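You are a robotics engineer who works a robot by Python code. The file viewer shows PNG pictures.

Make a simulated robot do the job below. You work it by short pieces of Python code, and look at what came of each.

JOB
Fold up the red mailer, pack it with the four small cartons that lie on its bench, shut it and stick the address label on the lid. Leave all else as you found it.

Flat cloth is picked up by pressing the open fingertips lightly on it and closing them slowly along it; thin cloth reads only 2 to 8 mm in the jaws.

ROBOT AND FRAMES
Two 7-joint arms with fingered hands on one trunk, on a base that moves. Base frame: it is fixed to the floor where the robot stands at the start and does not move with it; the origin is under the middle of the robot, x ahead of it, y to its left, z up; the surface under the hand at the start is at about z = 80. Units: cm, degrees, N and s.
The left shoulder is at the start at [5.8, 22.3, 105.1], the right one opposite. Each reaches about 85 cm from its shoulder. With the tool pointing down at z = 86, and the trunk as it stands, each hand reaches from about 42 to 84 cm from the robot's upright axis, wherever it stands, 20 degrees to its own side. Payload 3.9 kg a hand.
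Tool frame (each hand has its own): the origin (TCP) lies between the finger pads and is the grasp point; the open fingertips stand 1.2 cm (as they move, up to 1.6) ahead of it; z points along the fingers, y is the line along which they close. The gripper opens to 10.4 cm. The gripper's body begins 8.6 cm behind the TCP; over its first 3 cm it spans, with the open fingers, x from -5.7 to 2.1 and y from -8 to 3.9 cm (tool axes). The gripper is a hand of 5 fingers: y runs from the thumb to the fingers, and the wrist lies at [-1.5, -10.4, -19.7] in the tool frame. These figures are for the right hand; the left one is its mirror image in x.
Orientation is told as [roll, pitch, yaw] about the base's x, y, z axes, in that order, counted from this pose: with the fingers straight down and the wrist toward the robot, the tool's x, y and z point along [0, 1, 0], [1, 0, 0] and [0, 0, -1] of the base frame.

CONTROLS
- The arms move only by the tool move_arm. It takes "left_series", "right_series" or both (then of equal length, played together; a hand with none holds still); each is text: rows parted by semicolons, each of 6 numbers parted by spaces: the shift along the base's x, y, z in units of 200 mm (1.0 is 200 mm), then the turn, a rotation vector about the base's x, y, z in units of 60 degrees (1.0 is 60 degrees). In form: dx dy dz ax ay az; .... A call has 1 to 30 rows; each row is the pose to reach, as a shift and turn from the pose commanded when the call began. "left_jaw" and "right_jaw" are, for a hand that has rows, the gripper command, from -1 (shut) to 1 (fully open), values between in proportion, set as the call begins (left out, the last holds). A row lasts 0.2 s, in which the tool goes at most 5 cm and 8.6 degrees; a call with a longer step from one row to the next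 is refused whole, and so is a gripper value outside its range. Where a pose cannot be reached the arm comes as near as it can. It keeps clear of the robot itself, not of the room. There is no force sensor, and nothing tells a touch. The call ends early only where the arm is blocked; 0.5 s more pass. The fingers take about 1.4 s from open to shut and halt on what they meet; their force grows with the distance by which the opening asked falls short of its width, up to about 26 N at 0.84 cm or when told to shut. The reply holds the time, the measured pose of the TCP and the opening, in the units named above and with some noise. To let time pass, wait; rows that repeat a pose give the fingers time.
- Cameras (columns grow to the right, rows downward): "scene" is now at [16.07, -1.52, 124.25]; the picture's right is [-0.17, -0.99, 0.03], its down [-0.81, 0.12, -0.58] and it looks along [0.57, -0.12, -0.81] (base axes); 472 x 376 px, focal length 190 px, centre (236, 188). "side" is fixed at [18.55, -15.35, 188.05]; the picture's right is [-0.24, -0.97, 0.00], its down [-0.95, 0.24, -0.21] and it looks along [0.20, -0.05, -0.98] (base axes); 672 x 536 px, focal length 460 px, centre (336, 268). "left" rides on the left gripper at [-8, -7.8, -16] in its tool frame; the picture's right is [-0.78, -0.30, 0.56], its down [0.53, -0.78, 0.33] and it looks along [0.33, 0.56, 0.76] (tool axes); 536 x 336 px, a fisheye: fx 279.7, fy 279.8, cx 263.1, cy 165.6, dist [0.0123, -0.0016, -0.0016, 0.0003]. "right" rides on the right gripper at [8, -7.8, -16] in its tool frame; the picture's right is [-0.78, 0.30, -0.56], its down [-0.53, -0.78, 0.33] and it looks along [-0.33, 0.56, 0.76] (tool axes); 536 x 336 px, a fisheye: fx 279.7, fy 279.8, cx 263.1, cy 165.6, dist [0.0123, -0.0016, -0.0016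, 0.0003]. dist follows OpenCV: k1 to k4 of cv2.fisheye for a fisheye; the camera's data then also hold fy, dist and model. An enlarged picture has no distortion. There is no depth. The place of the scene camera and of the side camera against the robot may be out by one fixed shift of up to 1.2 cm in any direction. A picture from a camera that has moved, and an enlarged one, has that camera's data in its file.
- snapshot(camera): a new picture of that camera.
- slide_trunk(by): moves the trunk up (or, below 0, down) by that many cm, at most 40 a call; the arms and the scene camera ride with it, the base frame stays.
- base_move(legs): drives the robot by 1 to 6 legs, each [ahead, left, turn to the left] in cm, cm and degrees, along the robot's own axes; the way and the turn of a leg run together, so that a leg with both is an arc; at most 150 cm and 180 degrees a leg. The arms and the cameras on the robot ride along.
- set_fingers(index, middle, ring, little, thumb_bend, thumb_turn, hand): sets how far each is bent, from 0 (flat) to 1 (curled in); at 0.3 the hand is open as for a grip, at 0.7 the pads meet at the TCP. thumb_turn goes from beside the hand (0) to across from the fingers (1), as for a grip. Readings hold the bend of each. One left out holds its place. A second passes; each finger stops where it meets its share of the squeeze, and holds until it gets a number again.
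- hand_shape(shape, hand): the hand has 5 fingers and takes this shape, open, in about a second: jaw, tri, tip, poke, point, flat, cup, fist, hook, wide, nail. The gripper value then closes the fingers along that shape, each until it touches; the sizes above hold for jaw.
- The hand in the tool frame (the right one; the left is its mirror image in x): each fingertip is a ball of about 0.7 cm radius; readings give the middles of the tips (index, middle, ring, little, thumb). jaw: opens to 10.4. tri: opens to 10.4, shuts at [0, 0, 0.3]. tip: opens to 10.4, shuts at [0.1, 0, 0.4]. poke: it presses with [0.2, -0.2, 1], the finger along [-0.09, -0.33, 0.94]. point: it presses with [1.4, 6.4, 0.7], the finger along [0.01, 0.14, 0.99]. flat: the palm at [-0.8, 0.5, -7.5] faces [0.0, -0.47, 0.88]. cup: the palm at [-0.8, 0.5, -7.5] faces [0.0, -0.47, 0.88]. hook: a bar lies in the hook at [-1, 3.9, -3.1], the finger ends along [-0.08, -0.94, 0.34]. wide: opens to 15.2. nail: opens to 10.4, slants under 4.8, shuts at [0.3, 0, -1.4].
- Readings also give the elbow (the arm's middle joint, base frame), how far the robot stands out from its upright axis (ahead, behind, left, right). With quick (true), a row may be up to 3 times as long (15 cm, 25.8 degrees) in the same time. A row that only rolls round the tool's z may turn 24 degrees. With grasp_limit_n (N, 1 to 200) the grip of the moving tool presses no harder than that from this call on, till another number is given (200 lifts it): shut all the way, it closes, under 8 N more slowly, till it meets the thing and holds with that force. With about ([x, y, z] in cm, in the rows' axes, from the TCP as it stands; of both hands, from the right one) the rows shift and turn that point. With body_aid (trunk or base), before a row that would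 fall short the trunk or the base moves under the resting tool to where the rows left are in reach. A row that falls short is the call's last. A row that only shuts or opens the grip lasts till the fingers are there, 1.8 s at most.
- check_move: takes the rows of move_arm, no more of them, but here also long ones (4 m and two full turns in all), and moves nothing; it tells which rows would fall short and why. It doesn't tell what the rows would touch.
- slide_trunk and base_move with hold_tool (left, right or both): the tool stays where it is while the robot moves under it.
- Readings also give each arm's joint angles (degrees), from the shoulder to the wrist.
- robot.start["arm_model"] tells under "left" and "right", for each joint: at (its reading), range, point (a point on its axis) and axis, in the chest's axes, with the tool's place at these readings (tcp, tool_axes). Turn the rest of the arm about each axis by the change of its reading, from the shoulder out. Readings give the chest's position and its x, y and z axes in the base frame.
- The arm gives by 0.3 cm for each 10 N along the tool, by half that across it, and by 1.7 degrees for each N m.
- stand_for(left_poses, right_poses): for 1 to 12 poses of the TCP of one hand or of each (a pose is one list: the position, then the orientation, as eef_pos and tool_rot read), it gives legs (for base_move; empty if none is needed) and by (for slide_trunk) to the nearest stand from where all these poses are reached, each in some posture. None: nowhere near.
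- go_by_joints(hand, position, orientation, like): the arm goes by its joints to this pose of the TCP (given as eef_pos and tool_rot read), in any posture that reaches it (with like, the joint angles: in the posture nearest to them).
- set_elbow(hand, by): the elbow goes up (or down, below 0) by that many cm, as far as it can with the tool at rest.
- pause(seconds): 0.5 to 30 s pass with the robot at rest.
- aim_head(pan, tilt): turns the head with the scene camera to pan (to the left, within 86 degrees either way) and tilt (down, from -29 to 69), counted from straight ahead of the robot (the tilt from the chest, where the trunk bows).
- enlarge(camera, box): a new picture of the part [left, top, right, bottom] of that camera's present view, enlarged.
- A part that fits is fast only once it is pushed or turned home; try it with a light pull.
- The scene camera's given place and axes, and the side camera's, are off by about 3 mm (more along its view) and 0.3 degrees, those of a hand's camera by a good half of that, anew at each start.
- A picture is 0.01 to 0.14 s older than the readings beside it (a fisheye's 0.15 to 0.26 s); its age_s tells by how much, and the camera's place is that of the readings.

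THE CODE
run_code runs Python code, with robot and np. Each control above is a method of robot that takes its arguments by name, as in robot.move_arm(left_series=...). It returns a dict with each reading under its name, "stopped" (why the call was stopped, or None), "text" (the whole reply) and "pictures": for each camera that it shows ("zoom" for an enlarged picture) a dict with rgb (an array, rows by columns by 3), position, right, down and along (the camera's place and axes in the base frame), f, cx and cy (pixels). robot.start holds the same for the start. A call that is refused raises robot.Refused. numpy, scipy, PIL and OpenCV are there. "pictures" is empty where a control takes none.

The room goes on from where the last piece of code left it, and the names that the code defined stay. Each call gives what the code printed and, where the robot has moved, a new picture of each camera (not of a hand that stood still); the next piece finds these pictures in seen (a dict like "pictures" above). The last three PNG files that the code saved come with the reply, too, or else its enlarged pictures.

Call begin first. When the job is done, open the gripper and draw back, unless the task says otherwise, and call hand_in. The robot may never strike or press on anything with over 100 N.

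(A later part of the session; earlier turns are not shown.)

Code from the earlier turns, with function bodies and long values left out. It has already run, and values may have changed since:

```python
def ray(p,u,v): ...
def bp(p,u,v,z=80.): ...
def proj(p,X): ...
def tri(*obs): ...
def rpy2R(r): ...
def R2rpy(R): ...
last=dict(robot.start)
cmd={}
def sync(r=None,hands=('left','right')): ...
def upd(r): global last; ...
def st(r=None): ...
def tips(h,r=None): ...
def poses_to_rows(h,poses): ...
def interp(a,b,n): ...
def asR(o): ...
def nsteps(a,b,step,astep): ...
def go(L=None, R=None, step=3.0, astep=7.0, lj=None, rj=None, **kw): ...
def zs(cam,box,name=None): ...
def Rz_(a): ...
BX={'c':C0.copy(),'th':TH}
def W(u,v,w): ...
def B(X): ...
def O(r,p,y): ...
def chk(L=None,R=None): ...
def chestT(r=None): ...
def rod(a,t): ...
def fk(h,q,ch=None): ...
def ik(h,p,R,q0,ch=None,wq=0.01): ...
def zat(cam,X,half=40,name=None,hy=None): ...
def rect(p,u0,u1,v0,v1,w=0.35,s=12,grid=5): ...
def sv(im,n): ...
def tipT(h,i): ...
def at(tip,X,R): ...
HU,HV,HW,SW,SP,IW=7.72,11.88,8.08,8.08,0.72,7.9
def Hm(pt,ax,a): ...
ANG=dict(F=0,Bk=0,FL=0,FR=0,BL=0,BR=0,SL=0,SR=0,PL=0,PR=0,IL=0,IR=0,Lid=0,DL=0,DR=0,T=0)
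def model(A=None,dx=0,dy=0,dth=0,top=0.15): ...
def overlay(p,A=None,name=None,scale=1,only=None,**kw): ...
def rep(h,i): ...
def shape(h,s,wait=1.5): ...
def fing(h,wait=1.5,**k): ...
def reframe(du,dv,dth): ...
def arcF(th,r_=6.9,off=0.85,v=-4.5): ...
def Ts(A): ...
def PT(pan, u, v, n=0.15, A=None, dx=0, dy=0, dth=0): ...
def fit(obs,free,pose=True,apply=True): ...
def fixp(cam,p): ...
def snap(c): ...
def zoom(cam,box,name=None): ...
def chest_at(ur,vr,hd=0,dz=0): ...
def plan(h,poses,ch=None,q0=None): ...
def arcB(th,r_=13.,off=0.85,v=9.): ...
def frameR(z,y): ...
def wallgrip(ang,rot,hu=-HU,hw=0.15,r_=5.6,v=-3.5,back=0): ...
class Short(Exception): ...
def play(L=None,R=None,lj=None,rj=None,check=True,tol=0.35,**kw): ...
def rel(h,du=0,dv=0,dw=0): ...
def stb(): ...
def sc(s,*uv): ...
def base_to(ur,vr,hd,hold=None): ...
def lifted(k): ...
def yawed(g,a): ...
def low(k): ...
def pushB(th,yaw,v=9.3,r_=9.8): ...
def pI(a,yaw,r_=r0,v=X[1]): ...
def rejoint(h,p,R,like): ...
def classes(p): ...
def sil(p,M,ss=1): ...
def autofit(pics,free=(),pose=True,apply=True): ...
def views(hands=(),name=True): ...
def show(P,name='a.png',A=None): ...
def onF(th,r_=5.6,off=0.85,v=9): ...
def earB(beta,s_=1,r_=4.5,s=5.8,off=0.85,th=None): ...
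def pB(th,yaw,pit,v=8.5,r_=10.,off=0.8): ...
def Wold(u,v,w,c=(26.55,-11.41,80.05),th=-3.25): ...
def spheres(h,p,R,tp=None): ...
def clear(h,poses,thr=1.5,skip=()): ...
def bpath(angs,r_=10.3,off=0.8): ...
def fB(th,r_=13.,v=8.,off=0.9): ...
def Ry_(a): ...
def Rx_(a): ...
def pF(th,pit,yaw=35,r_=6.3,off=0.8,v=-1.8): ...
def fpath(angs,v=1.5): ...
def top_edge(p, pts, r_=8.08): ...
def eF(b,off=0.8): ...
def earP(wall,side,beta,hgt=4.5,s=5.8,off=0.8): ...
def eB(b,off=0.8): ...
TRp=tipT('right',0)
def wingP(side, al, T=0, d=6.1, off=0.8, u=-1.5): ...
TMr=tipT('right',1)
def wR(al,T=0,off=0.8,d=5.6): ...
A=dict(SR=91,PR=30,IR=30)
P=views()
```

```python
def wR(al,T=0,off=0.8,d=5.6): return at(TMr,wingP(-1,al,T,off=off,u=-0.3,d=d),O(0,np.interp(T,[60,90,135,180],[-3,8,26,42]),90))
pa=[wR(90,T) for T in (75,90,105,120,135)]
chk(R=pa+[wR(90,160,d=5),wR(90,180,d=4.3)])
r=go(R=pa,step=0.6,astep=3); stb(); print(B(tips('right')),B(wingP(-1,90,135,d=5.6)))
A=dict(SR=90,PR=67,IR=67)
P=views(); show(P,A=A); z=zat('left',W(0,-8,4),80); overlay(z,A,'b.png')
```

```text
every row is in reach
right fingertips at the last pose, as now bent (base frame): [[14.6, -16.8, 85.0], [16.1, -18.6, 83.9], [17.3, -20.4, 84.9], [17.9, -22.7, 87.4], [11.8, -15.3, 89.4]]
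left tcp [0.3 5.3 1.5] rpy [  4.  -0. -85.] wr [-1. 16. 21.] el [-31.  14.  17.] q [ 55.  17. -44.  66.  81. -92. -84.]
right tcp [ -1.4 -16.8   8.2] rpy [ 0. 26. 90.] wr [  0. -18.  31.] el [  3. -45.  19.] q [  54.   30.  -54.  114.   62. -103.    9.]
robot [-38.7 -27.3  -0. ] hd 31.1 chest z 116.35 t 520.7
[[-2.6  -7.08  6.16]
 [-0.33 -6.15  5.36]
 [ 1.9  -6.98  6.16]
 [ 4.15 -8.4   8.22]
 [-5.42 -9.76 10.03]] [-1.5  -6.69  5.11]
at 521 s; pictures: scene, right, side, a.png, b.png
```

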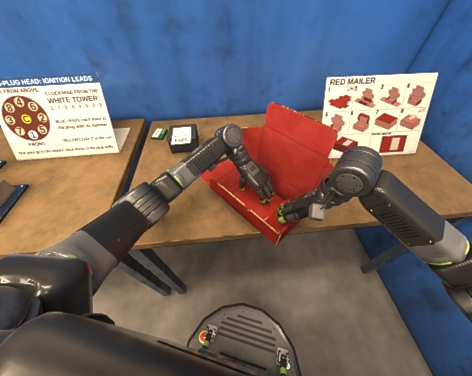

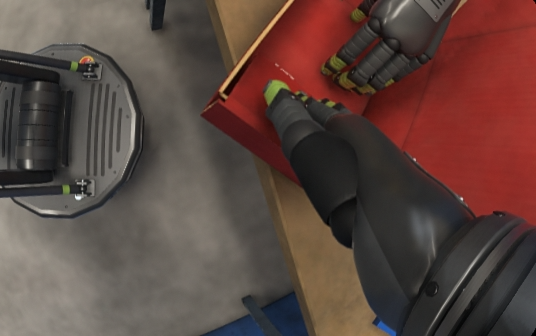

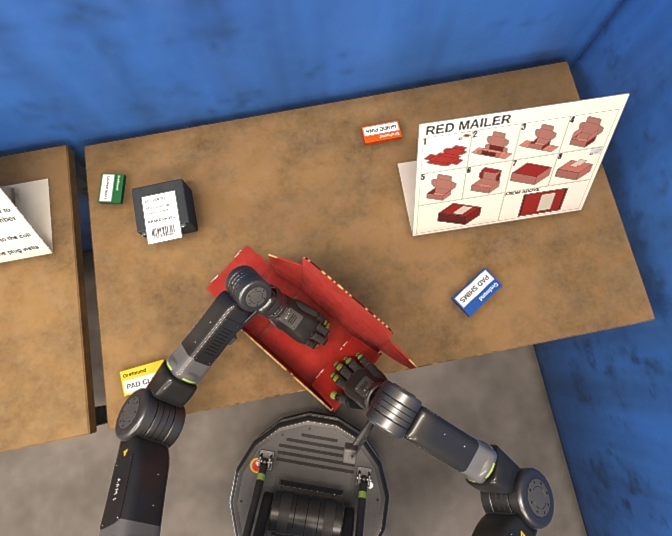

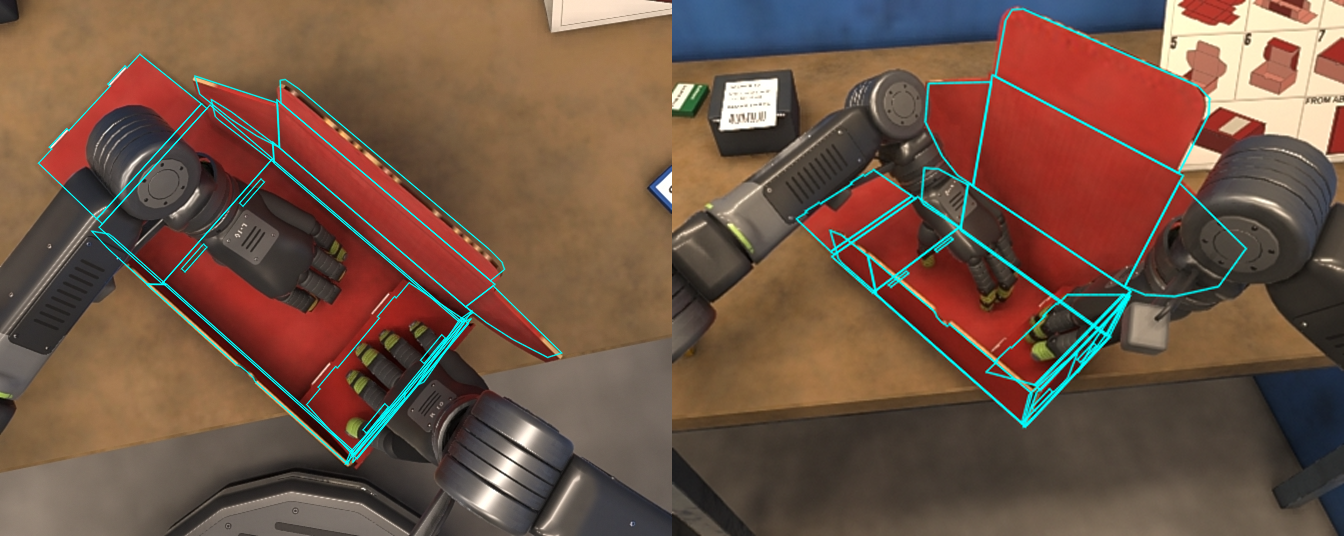

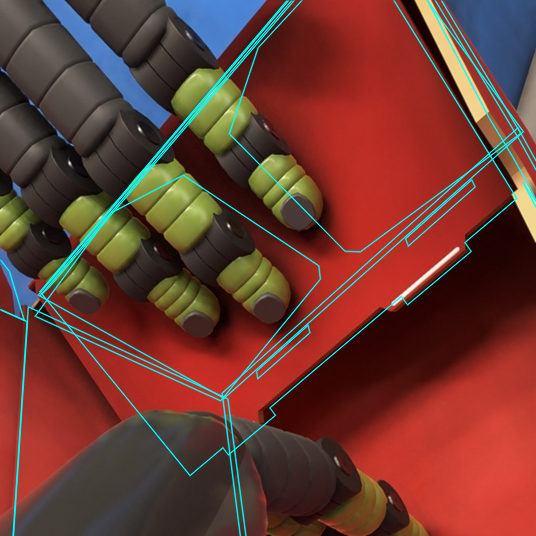

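```python
pa=[wR(90,150,d=5.3),wR(90,165,d=4.9,off=0.6)]
r=go(R=pa,step=0.4,astep=2); stb(); print(B(tips('right')))
A=dict(SR=90,PR=80,IR=80)
z=zat('left',W(-2,-10,3),60); overlay(z,A,'b.png'); z=zat('right',W(-7.7,-11,6),70,'c.png'); z=zat('scene',W(-2,-10,4),40,'a.png')
```

```text
left tcp [0.3 5.3 1.5] rpy [  4.  -0. -85.] wr [-1. 16. 21.] el [-30.  14.  17.] q [ 55.  17. -44.  66.  81. -92. -84.]
right tcp [ -1.4 -18.7   8.6] rpy [ 0. 36. 90.] wr [  0. -15.  31.] el [  5. -44.  23.] q [  66.   31.  -68.  110.   71. -104.   13.]
robot [-38.7 -27.3  -0. ] hd 31.1 chest z 116.34 t 522.4
[[ -2.65  -9.28   4.86]
 [ -0.37  -9.08   3.79]
 [  1.85  -9.32   4.67]
 [  4.06 -10.21   7.09]
 [ -5.63 -11.37   9.09]]
at 522 s; pictures: scene, right, side, b.png, c.png, a.png
```

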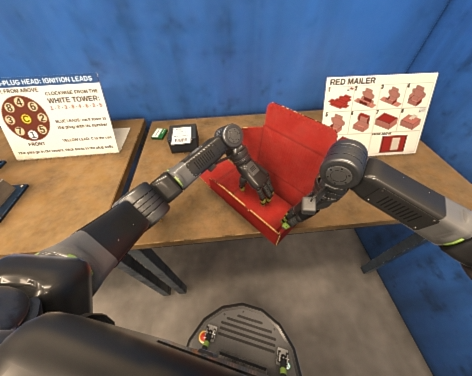

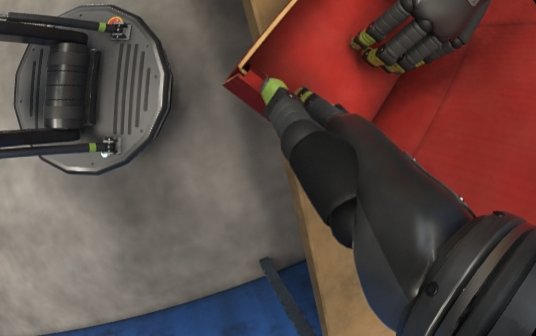

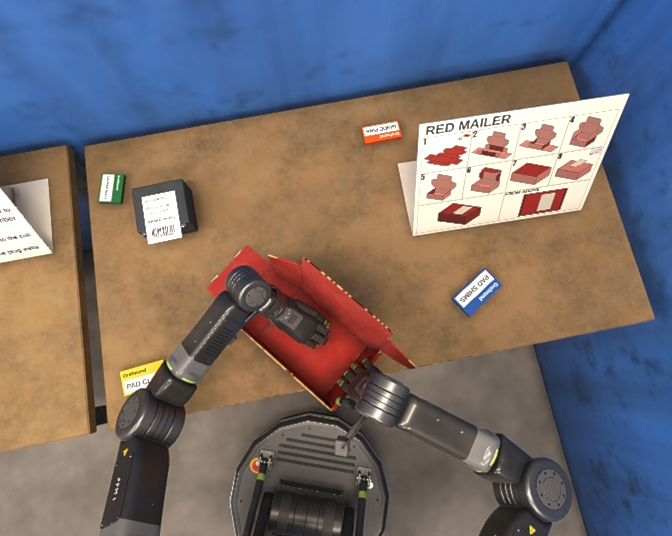

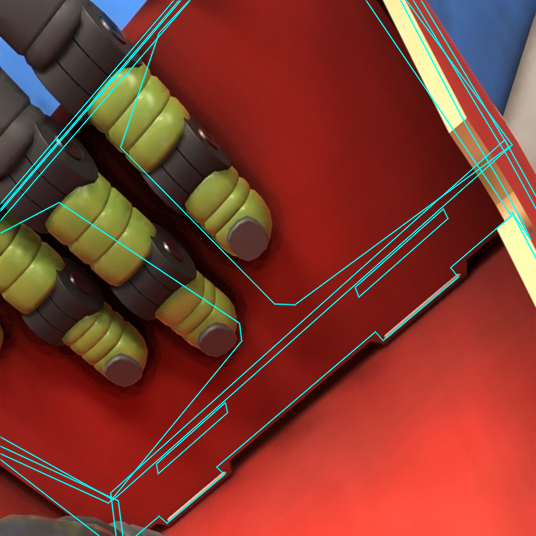

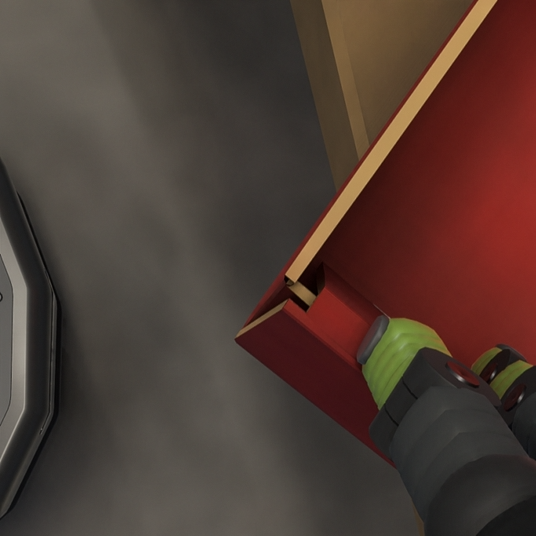

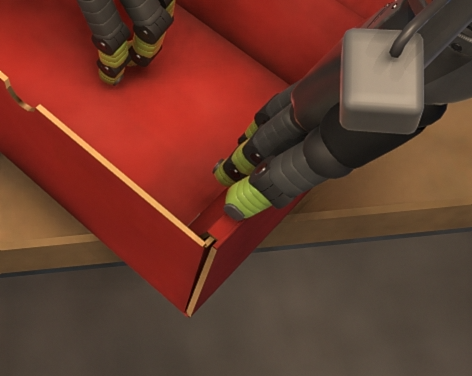

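```python
def fm(v,w,pit): return at(TMr,W(-0.3,v,w),O(0,pit,90))
print(B(cmd['right'][0]+cmd['right'][1]@TMr))
r=go(R=[fm(-10.2,3.8,39),fm(-10.9,3.8,42)],step=0.25,astep=1.5); print(B(tips('right')),B(tips('left')[0]))
A=dict(SR=90,PR=90,IR=90)
z=zat('left',W(-2,-10,3),60,'b.png'); z=zat('right',W(-7.7,-11,6),70,'c.png'); z=zat('scene',W(-2,-10,4),40,'a.png')
```

```text
[-0.3  -9.32  3.75]
right off by [0.06 0.67 0.01] 1.2
[[ -2.57 -10.33   5.13]
 [ -0.41 -10.12   3.94]
 [  1.88 -10.34   4.85]
 [  4.14 -11.26   7.42]
 [ -5.52 -11.99   9.27]] [0.27 0.38 1.11]
at 524 s; pictures: scene, right, left, side, b.png, c.png, a.png
```

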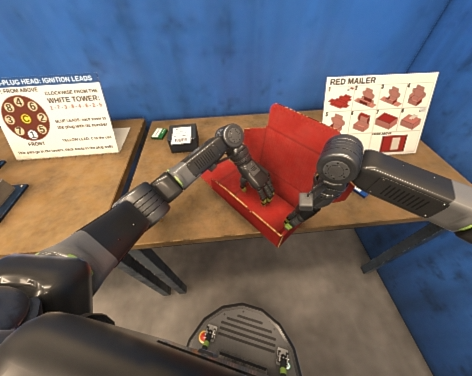

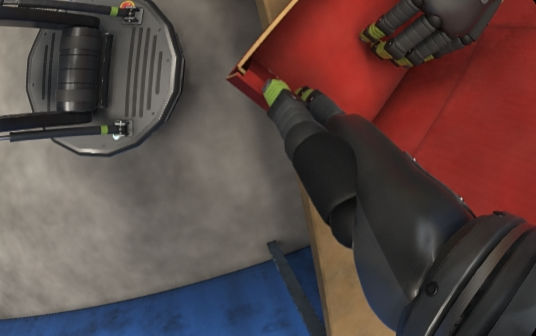

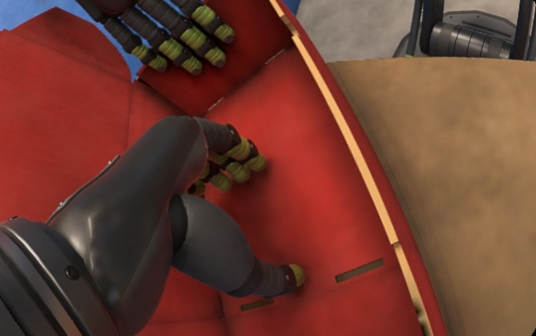

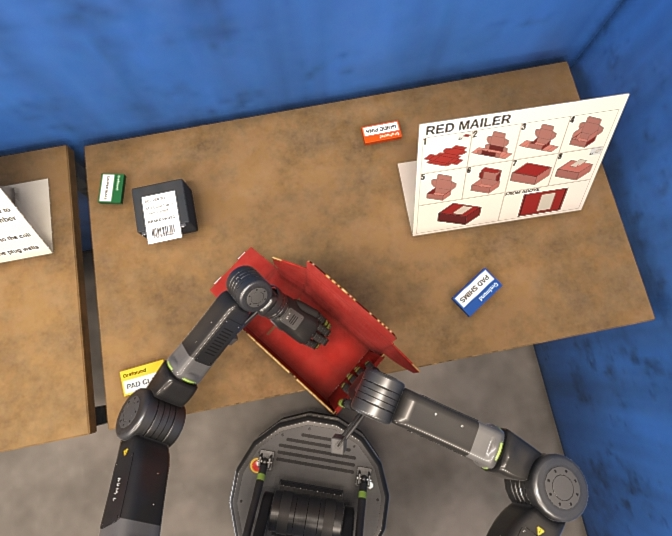

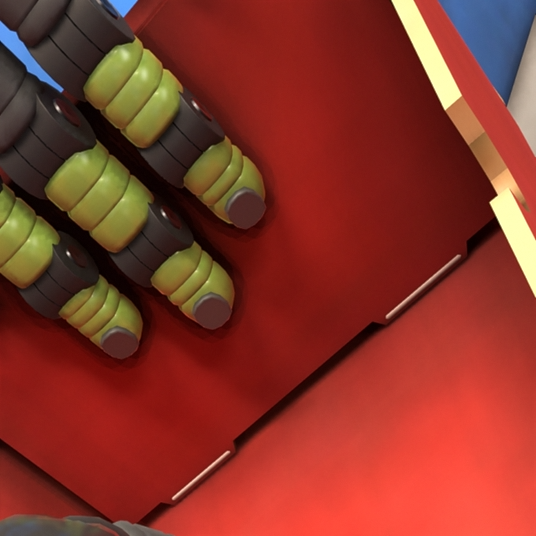

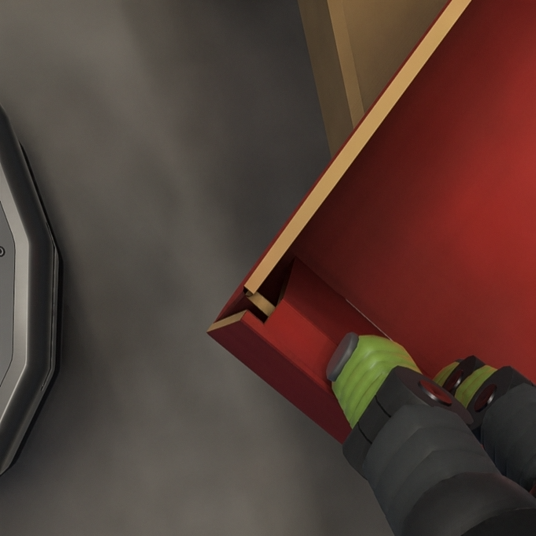

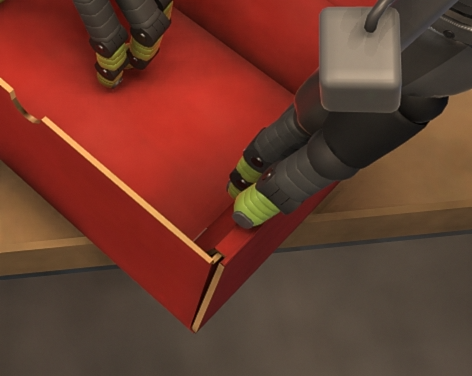

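```python
r=go(R=[fm(-9.5,4.3,38),fm(-8,5,33),fm(-6.5,8,20),fm(-7,13,5),fm(-12,19,-3)],step=1.0,astep=4)
reframe(0,-0.9,0); ANG.update(SR=60,PR=45,IR=45)
P=views(('left','right')); autofit(P,['SR','PR','IR']); show(P); stb()
```

```text
{'c': array([ 24.15, -13.29,  80.05]), 'th': np.float64(-54.759047151173135)}
fit {'SR': 63.2, 'PR': 49.5, 'IR': 57.0} [-0.25 -0.25 -1.2 ] cost 0.362
{'c': array([ 23.8 , -13.23,  80.05]), 'th': np.float64(-55.95904715117314)}
left tcp [0.4 6.6 1.3] rpy [  4.  -1. -84.] wr [-1. 17. 21.] el [-31.  14.  18.] q [ 55.  17. -44.  65.  82. -92. -85.]
right tcp [ -0.7 -21.3  16.5] rpy [-0. -3. 91.] wr [  1. -33.  36.] el [  3. -63.  30.] q [ 64.  67. -59. 136.  81. -61.   7.]
robot [-37.9 -26.9  -0. ] hd 32.3 chest z 116.4 t 529.5
at 530 s; pictures: scene, right, side, a.png
```

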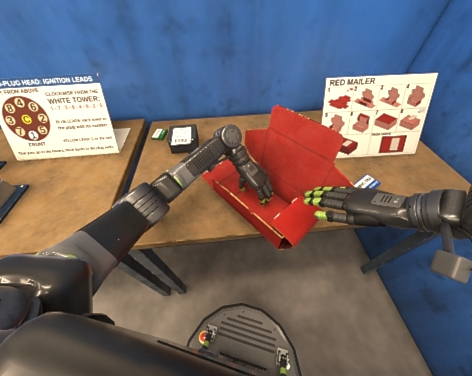

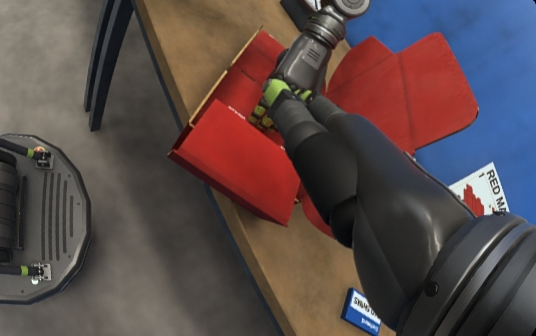

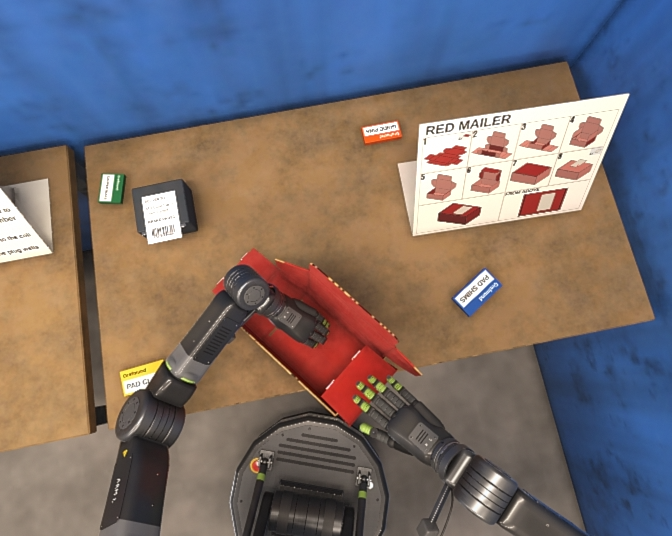

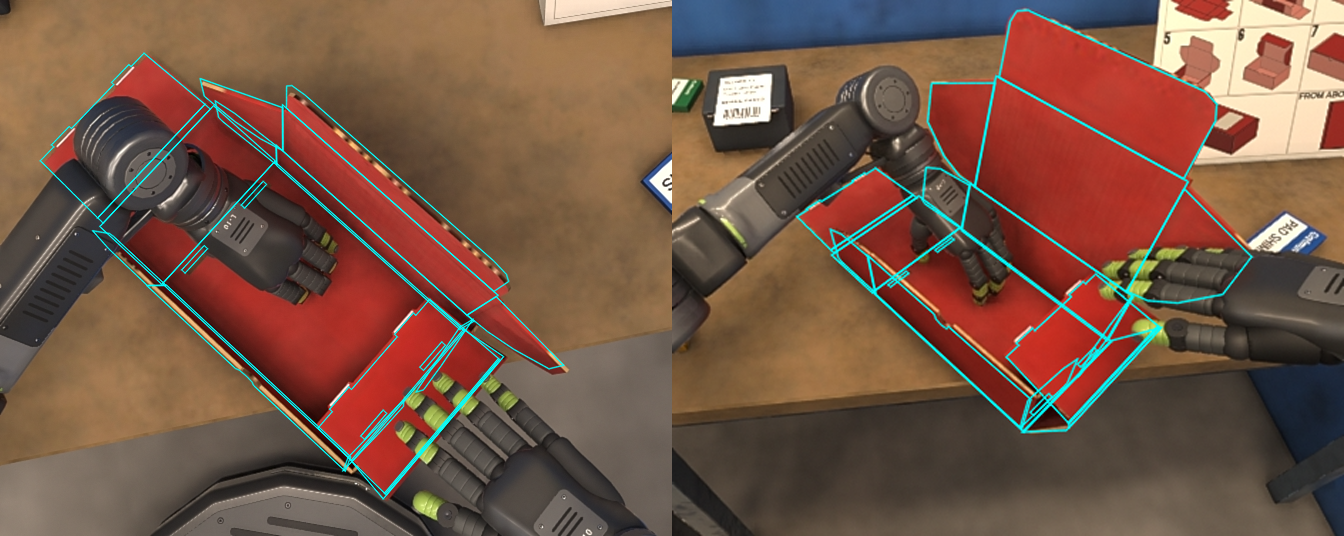

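```python
shape('right','jaw',2)
pl=zat('left',W(0,11,0),70,'a.png'); z=zat('side',W(0,-8,4),75); overlay(z,{},'b.png'); overlay(pl,{},'a.png'); pr=zat('right',W(-5,-12,6),70); overlay(pr,{},'c.png');
```

```text
right jaw [0.3, 0.3, 0.3, 0.31, 0.3, 0.97] [[0.61, 5.81, 0.33], [-1.1, 5.89, 0.37], [-2.79, 6.01, -0.01], [-4.34, 5.68, -2.0], [-0.01, -5.89, 0.15]]
at 532 s; pictures: scene, right, side, b.png, a.png, c.png
```

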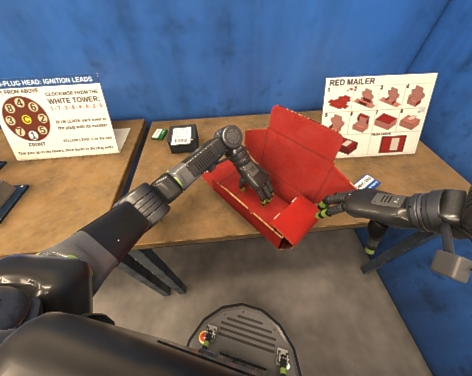

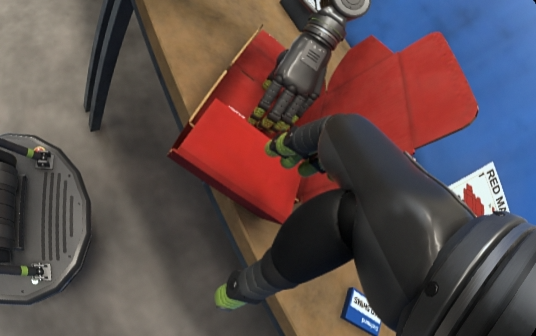

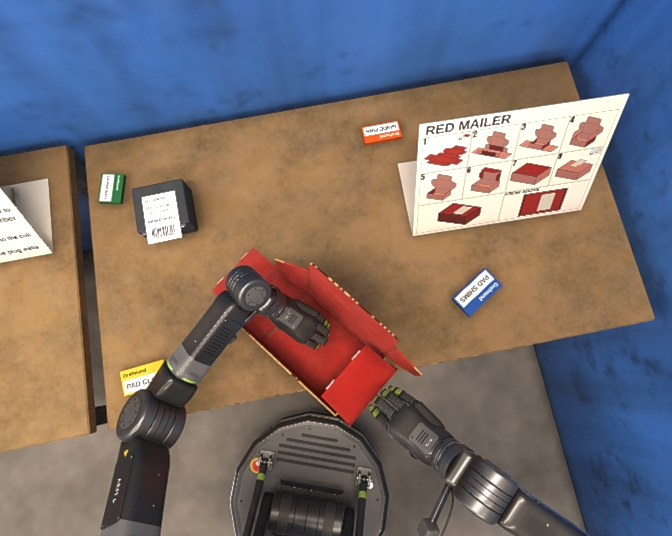

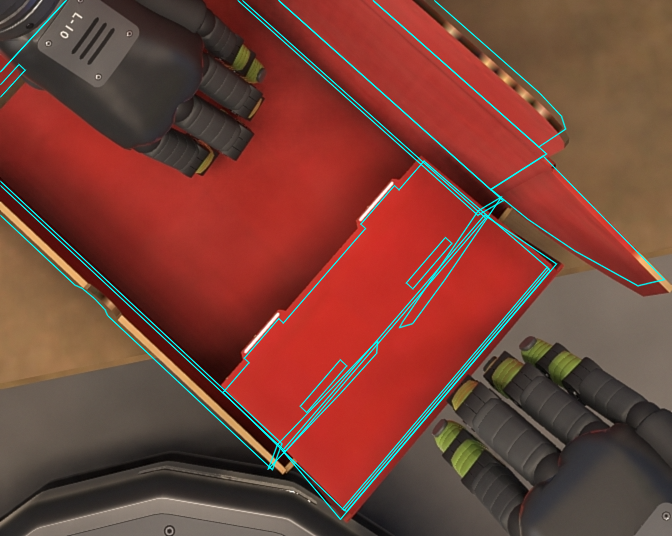

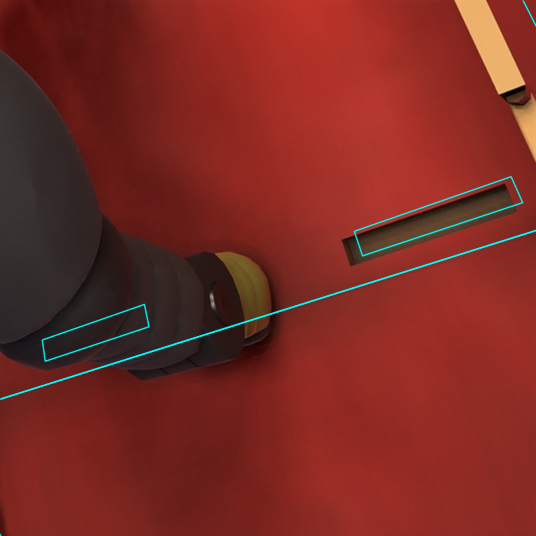

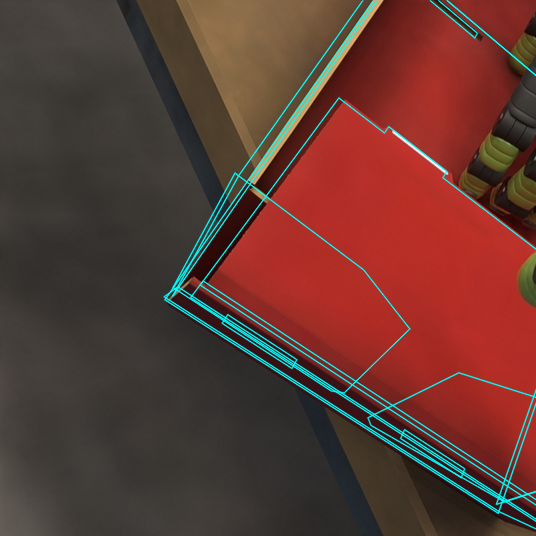

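```python
reframe(0.15,-0.1,0)
def pinchstep(h,side,Fv,Fw,Tv,u=-1.0,step=0.5,yaw=90,pit=0):
    gap=abs(Fv-Tv)-1.4; j=float(np.clip(2*gap/10.4-1,-1,1)); pose=(W(u,side*(Fv+Tv)/2,Fw+0.35),O(0,pit,-side*yaw))
    r=go(**{('R' if h=='right' else 'L'):pose,('rj' if h=='right' else 'lj'):j},step=step,tol=0.5); print('F',B(tips(h)[1]),'T',B(tips(h)[4]),last[h+'_finger_gap'])
pinchstep('right',-1,9,12,20.8,step=2)
pinchstep('right',-1,8.5,9.8,19)
pinchstep('right',-1,7.3,8.2,16.5)
pinchstep('right',-1,6.2,6.3,14.2)
z=zat('left',W(-2,-10,4),70,'b.png'); z=zat('right',W(-5,-11,6),70,'c.png')
```

```text
{'c': array([ 23.8 , -13.41,  80.05]), 'th': np.float64(-55.95904715117314)}
F [ 0.12 -9.04 11.95] T [ -0.94 -20.82  12.19] 10.35
F [ 0.12 -8.49  9.74] T [ -0.95 -19.     9.82] 8.98
right off by [0.02 0.04 0.59] 1.1
F [ 0.1  -7.74  8.93] T [ -0.97 -16.59   8.81] 7.52
right off by [0.04 0.24 1.48] 2.6
F [ 0.17 -6.54  8.25] T [ -1.   -14.33   7.6 ] 6.83
at 539 s; pictures: scene, right, side, b.png, c.png
```

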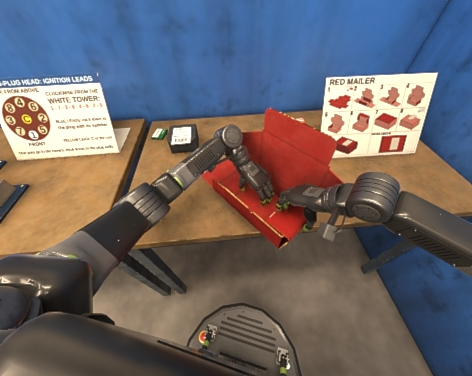

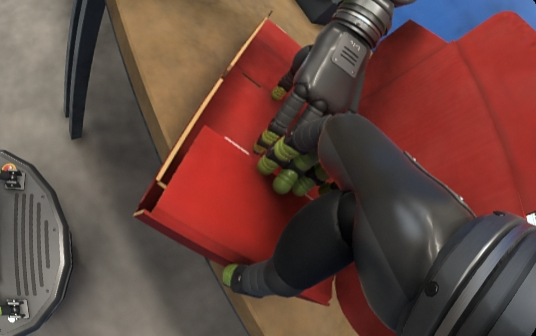

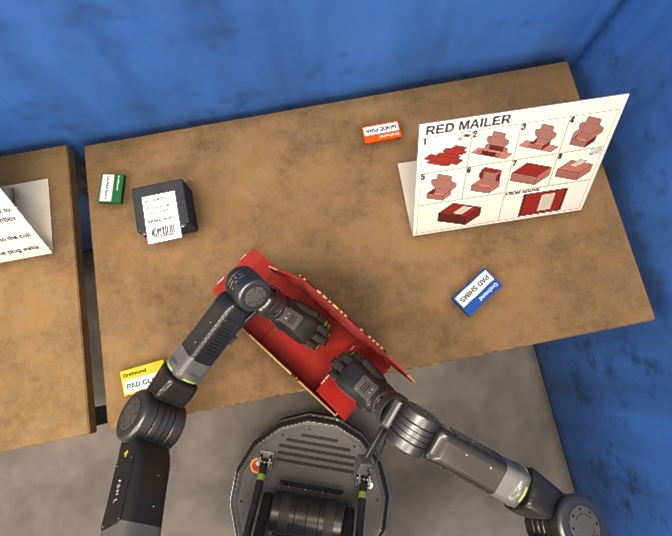

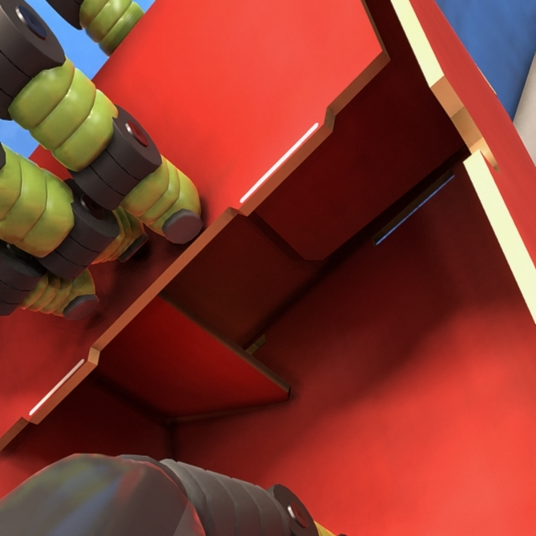

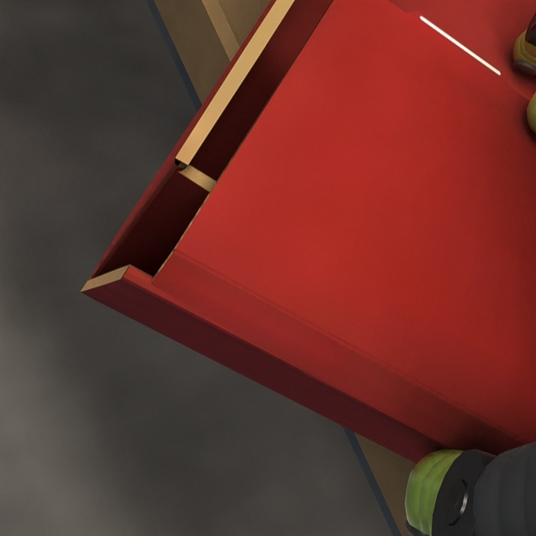

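```python
r=go(R=[rel('right',0,-1,4),rel('right',0,-6,9)],rj=1,step=1.0)
z=zat('left',W(1,-10,4),70); overlay(z,{},'b.png'); sv(z['rgb'],'a.png'); z2=zat('scene',W(0,-10,4),45,'c.png'); stb()
```

```text
left tcp [0.3 6.4 1.3] rpy [  4.  -1. -84.] wr [-1. 17. 21.] el [-31.  14.  17.] q [ 55.  17. -44.  66.  82. -92. -85.]
right tcp [ -1.  -16.2  15.7] rpy [-0.  0. 90.] wr [  0. -27.  35.] el [  6. -56.  28.] q [ 68.  53. -62. 130.  74. -69.  15.]
robot [-38.  -26.8  -0. ] hd 32.3 chest z 116.15 t 541.8
at 542 s; pictures: scene, right, side, b.png, a.png, c.png
```

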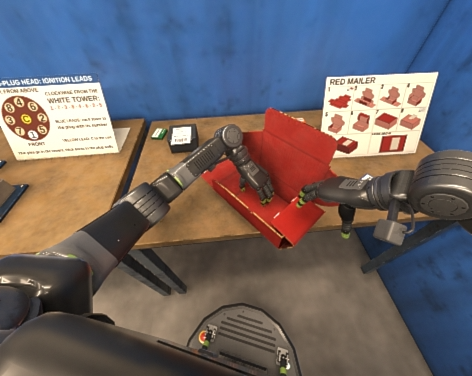

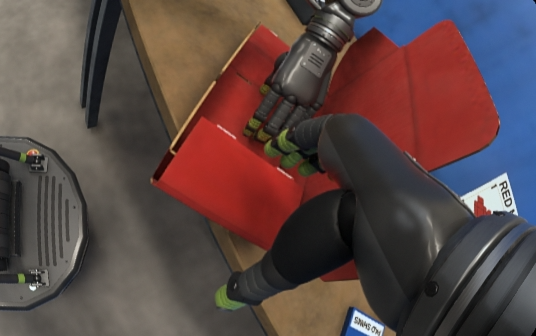

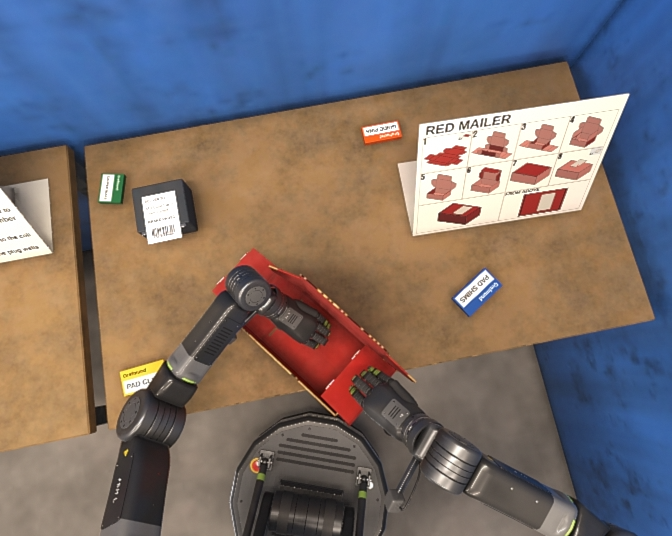

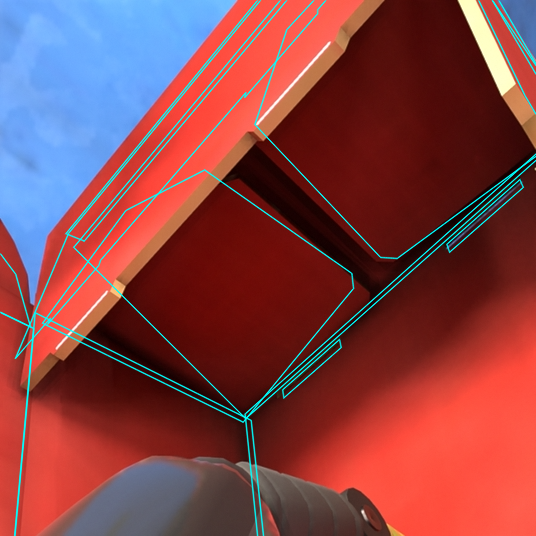

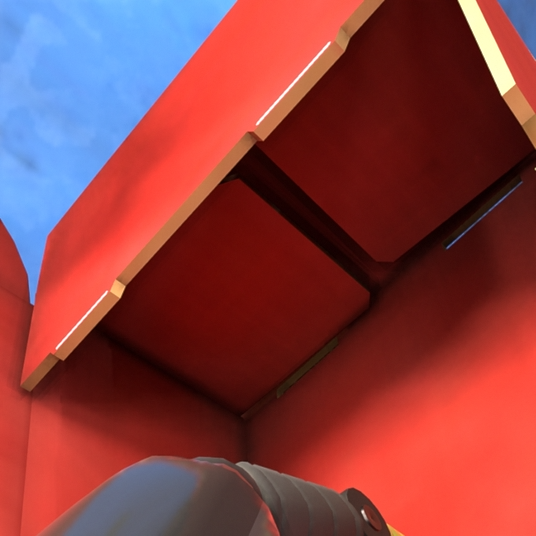

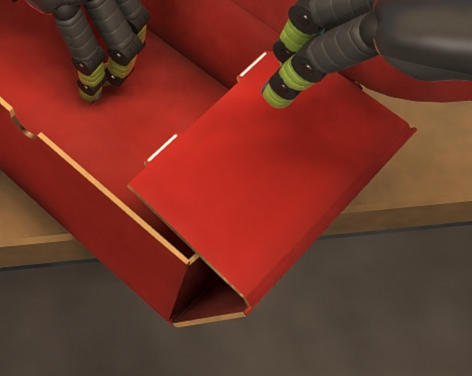

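```python
def pinch2(h,side,F,Tb,u=-1.0,step=0.4,maxerr=0.8):
    # F,Tb = (|v|,w) of finger and thumb tip centres
    dv=Tb[0]-F[0]; dw=F[1]-Tb[1]; sep=np.hypot(dv,dw); pit=-np.degrees(np.arctan2(dw,dv))
    j=float(np.clip(2*(sep-1.4)/10.4-1,-1,1)); R_=O(0,pit,-side*90)
    p=W(u,side*(F[0]+Tb[0])/2,(F[1]+Tb[1])/2)-R_[:,2]*0.35
    r=go(**{('R' if h=='right' else 'L'):(p,R_),('rj' if h=='right' else 'lj'):j},step=step,astep=3,tol=0.5); print('F',B(tips(h)[1]),'T',B(tips(h)[4]),last[h+'_finger_gap'],'pit %.0f'%pit)
    if np.linalg.norm(np.array(last[h+'_eef_pos'])-p)>maxerr: raise Short('large error')
pinch2('right',-1,(11,13.5),(19,9),step=2)
pinch2('right',-1,(9.3,10.3),(17.3,5.6),step=1)
pinch2('right',-1,(6.5,11),(14.6,6.3))
pinch2('right',-1,(5.0,10.8),(12.9,6.4))
z=zat('left',W(1,-10,4),70,'a.png'); z2=zat('right',W(-5,-11,6),70,'c.png')
```

```text
F [  0.15 -10.96  13.46] T [ -0.97 -19.29   9.  ] 7.95 pit -29
F [ 0.03 -9.28 10.41] T [ -1.05 -17.51   5.75] 7.99 pit -30
F [-0.   -6.43 10.89] T [ -1.05 -14.75   6.31] 7.71 pit -30
F [ 0.1  -4.86 10.71] T [ -1.01 -13.04   6.42] 7.72 pit -29
at 549 s; pictures: scene, right, side, a.png, c.png
```

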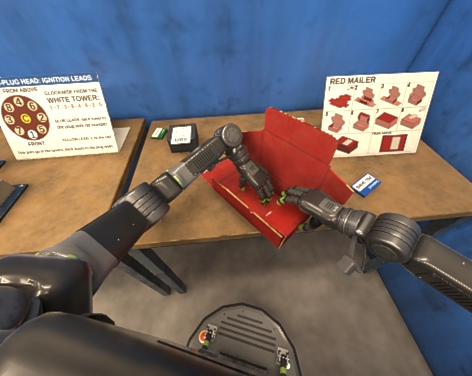

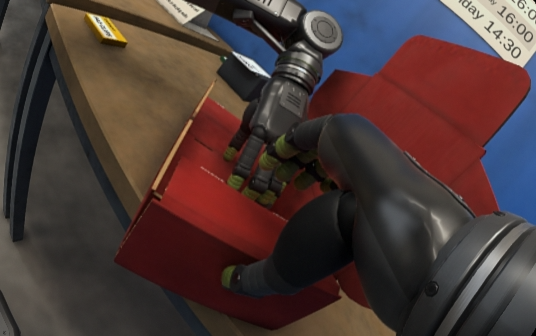

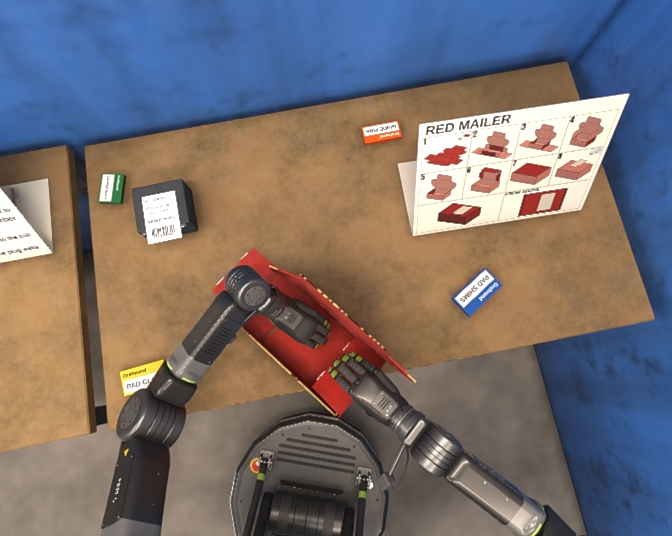

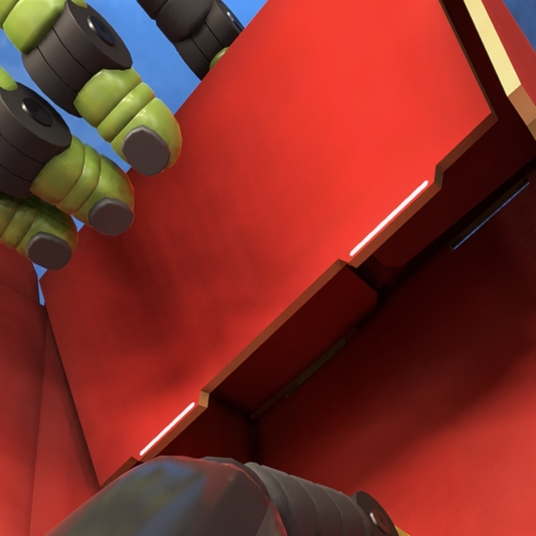

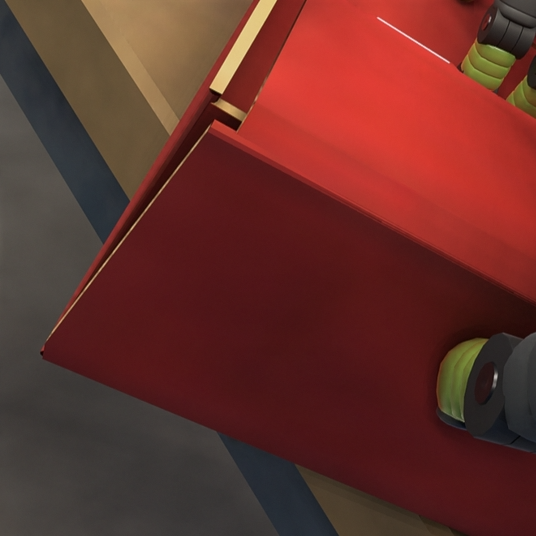

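```python
pinch2('right',-1,(5.4,8.0),(12.75,6.3))
pinch2('right',-1,(6.0,6.2),(12.75,5.6))
pinch2('right',-1,(7.0,4.7),(12.75,4.6))
z=zat('left',W(1,-10,4),70,'a.png')
pinch2('right',-1,(8.3,3.5),(12.75,3.6))
z=zat('left',W(0,-10,3),60,'b.png'); z2=zat('right',W(-5,-11,6),70,'c.png')
```

```text
F [ 0.13 -5.45  7.95] T [ -1.01 -12.98   6.27] 6.14 pit -13
F [ 0.06 -5.87  6.14] T [ -1.09 -12.85   5.72] 5.48 pit -5
F [ 0.1  -7.48  4.59] T [ -0.93 -12.25   4.63] 3.56 pit -1
F [ 0.18 -8.24  3.41] T [ -0.87 -12.38   3.62] 2.83 pit 1
at 555 s; pictures: scene, right, side, a.png, b.png, c.png
```

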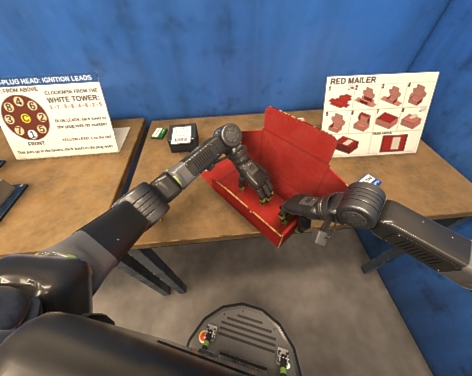

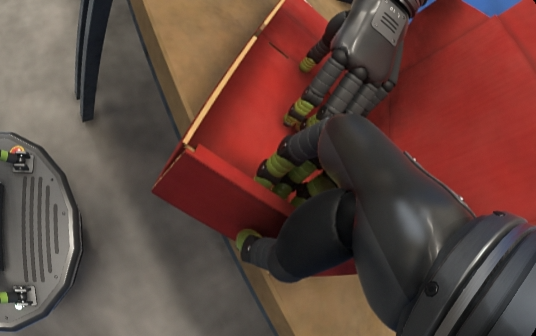

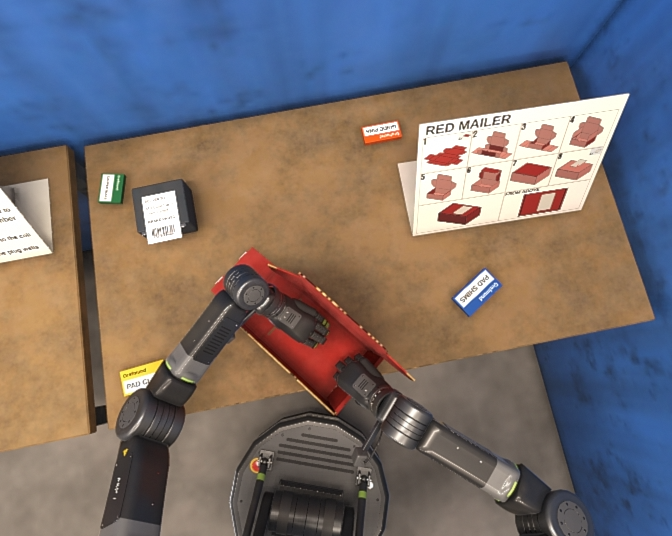

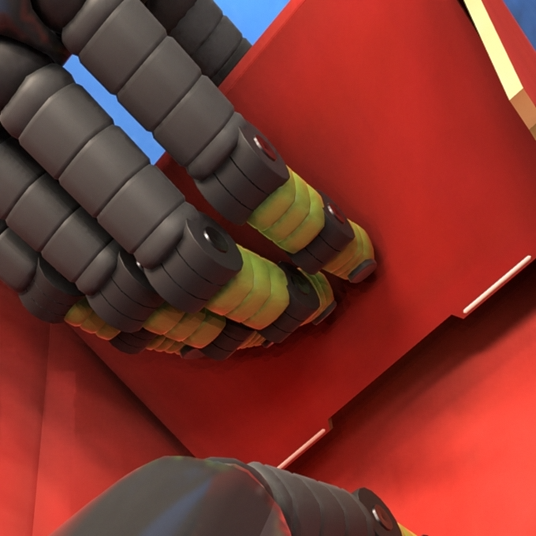

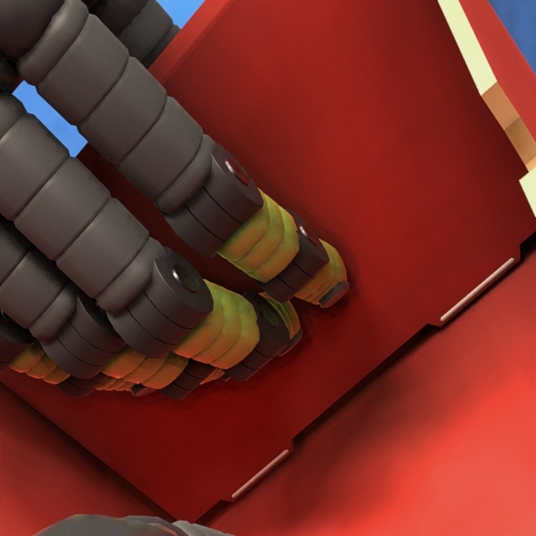

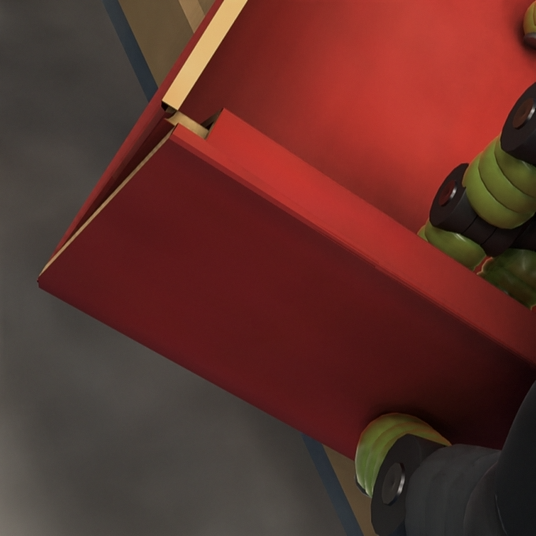

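```python
print(ANG, BX)
stb()
```

```text
{'F': 85.5, 'Bk': 85, 'FL': 0, 'FR': 87, 'BL': 3, 'BR': 84, 'SL': 0, 'SR': np.float64(63.2), 'PL': 0, 'PR': np.float64(49.5), 'IL': 0, 'IR': np.float64(57.0), 'Lid': 0, 'DL': np.float64(17.2), 'DR': 0, 'T': 0} {'c': array([ 23.8 , -13.41,  80.05]), 'th': np.float64(-55.95904715117314)}
left tcp [0.2 6.8 1.3] rpy [  4.  -2. -84.] wr [-1. 18. 21.] el [-31.  14.  17.] q [ 55.  18. -44.  66.  82. -92. -85.]
right tcp [ -0.9 -10.4   3.9] rpy [-0.  1. 90.] wr [  1. -20.  24.] el [  5. -51.  21.] q [ 56.  42. -70. 117.  56. -62.  13.]
robot [-38.  -26.8  -0. ] hd 32.4 chest z 116.07 t 555.1
at 555 s; pictures: none, as the robot has not moved
```

```python
for c in ['left','right']:
    p=snap(c); sv(p['rgb'],c+'.png')
zat('side',W(0,0,4),70,'s.png')
print(tips('right'),tips('left'))
```

```text
[[ 16.01 -16.81  83.56]
 [ 17.08 -18.17  83.46]
 [ 17.72 -19.64  83.83]
 [ 18.82 -20.96  85.17]
 [ 13.06 -19.61  83.67]] [[ 25.55 -12.46  81.01]
 [ 26.7  -13.67  81.23]
 [ 27.65 -14.95  81.67]
 [ 28.7  -16.09  83.23]
 [ 33.29  -6.74  80.94]]
at 555 s; pictures: left.png, right.png, s.png
```

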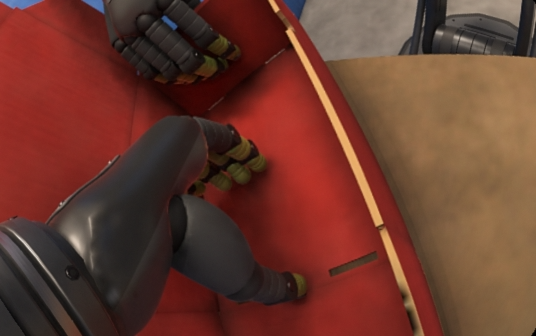

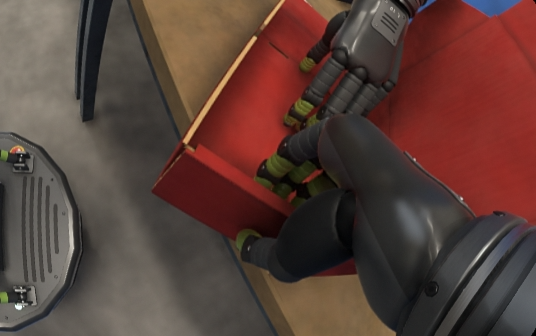

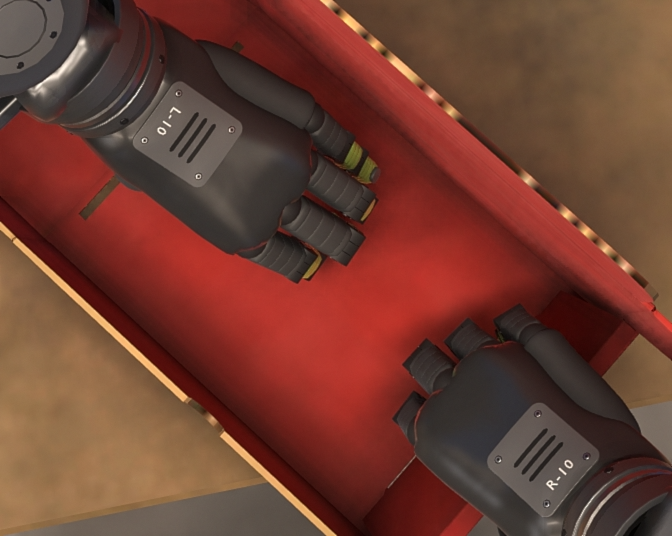

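```python
pinch2('right',-1,(9.2,3.1),(12.75,3.2))
stb()
zat('left',W(-1,-10,1.5),70,'l.png')
```

```text
F [ 0.13 -8.77  3.36] T [ -1.03 -12.25   3.54] 2.39 pit 2
left tcp [0.2 6.8 1.3] rpy [  4.  -1. -84.] wr [-1. 18. 21.] el [-31.  14.  17.] q [ 55.  18. -44.  65.  82. -92. -85.]
right tcp [ -1.  -10.6   3.7] rpy [-0.  1. 90.] wr [  0. -21.  24.] el [  5. -51.  21.] q [ 56.  42. -70. 118.  56. -62.  13.]
robot [-38.  -26.8  -0. ] hd 32.3 chest z 116.08 t 556.0
at 556 s; pictures: scene, right, side, l.png
```

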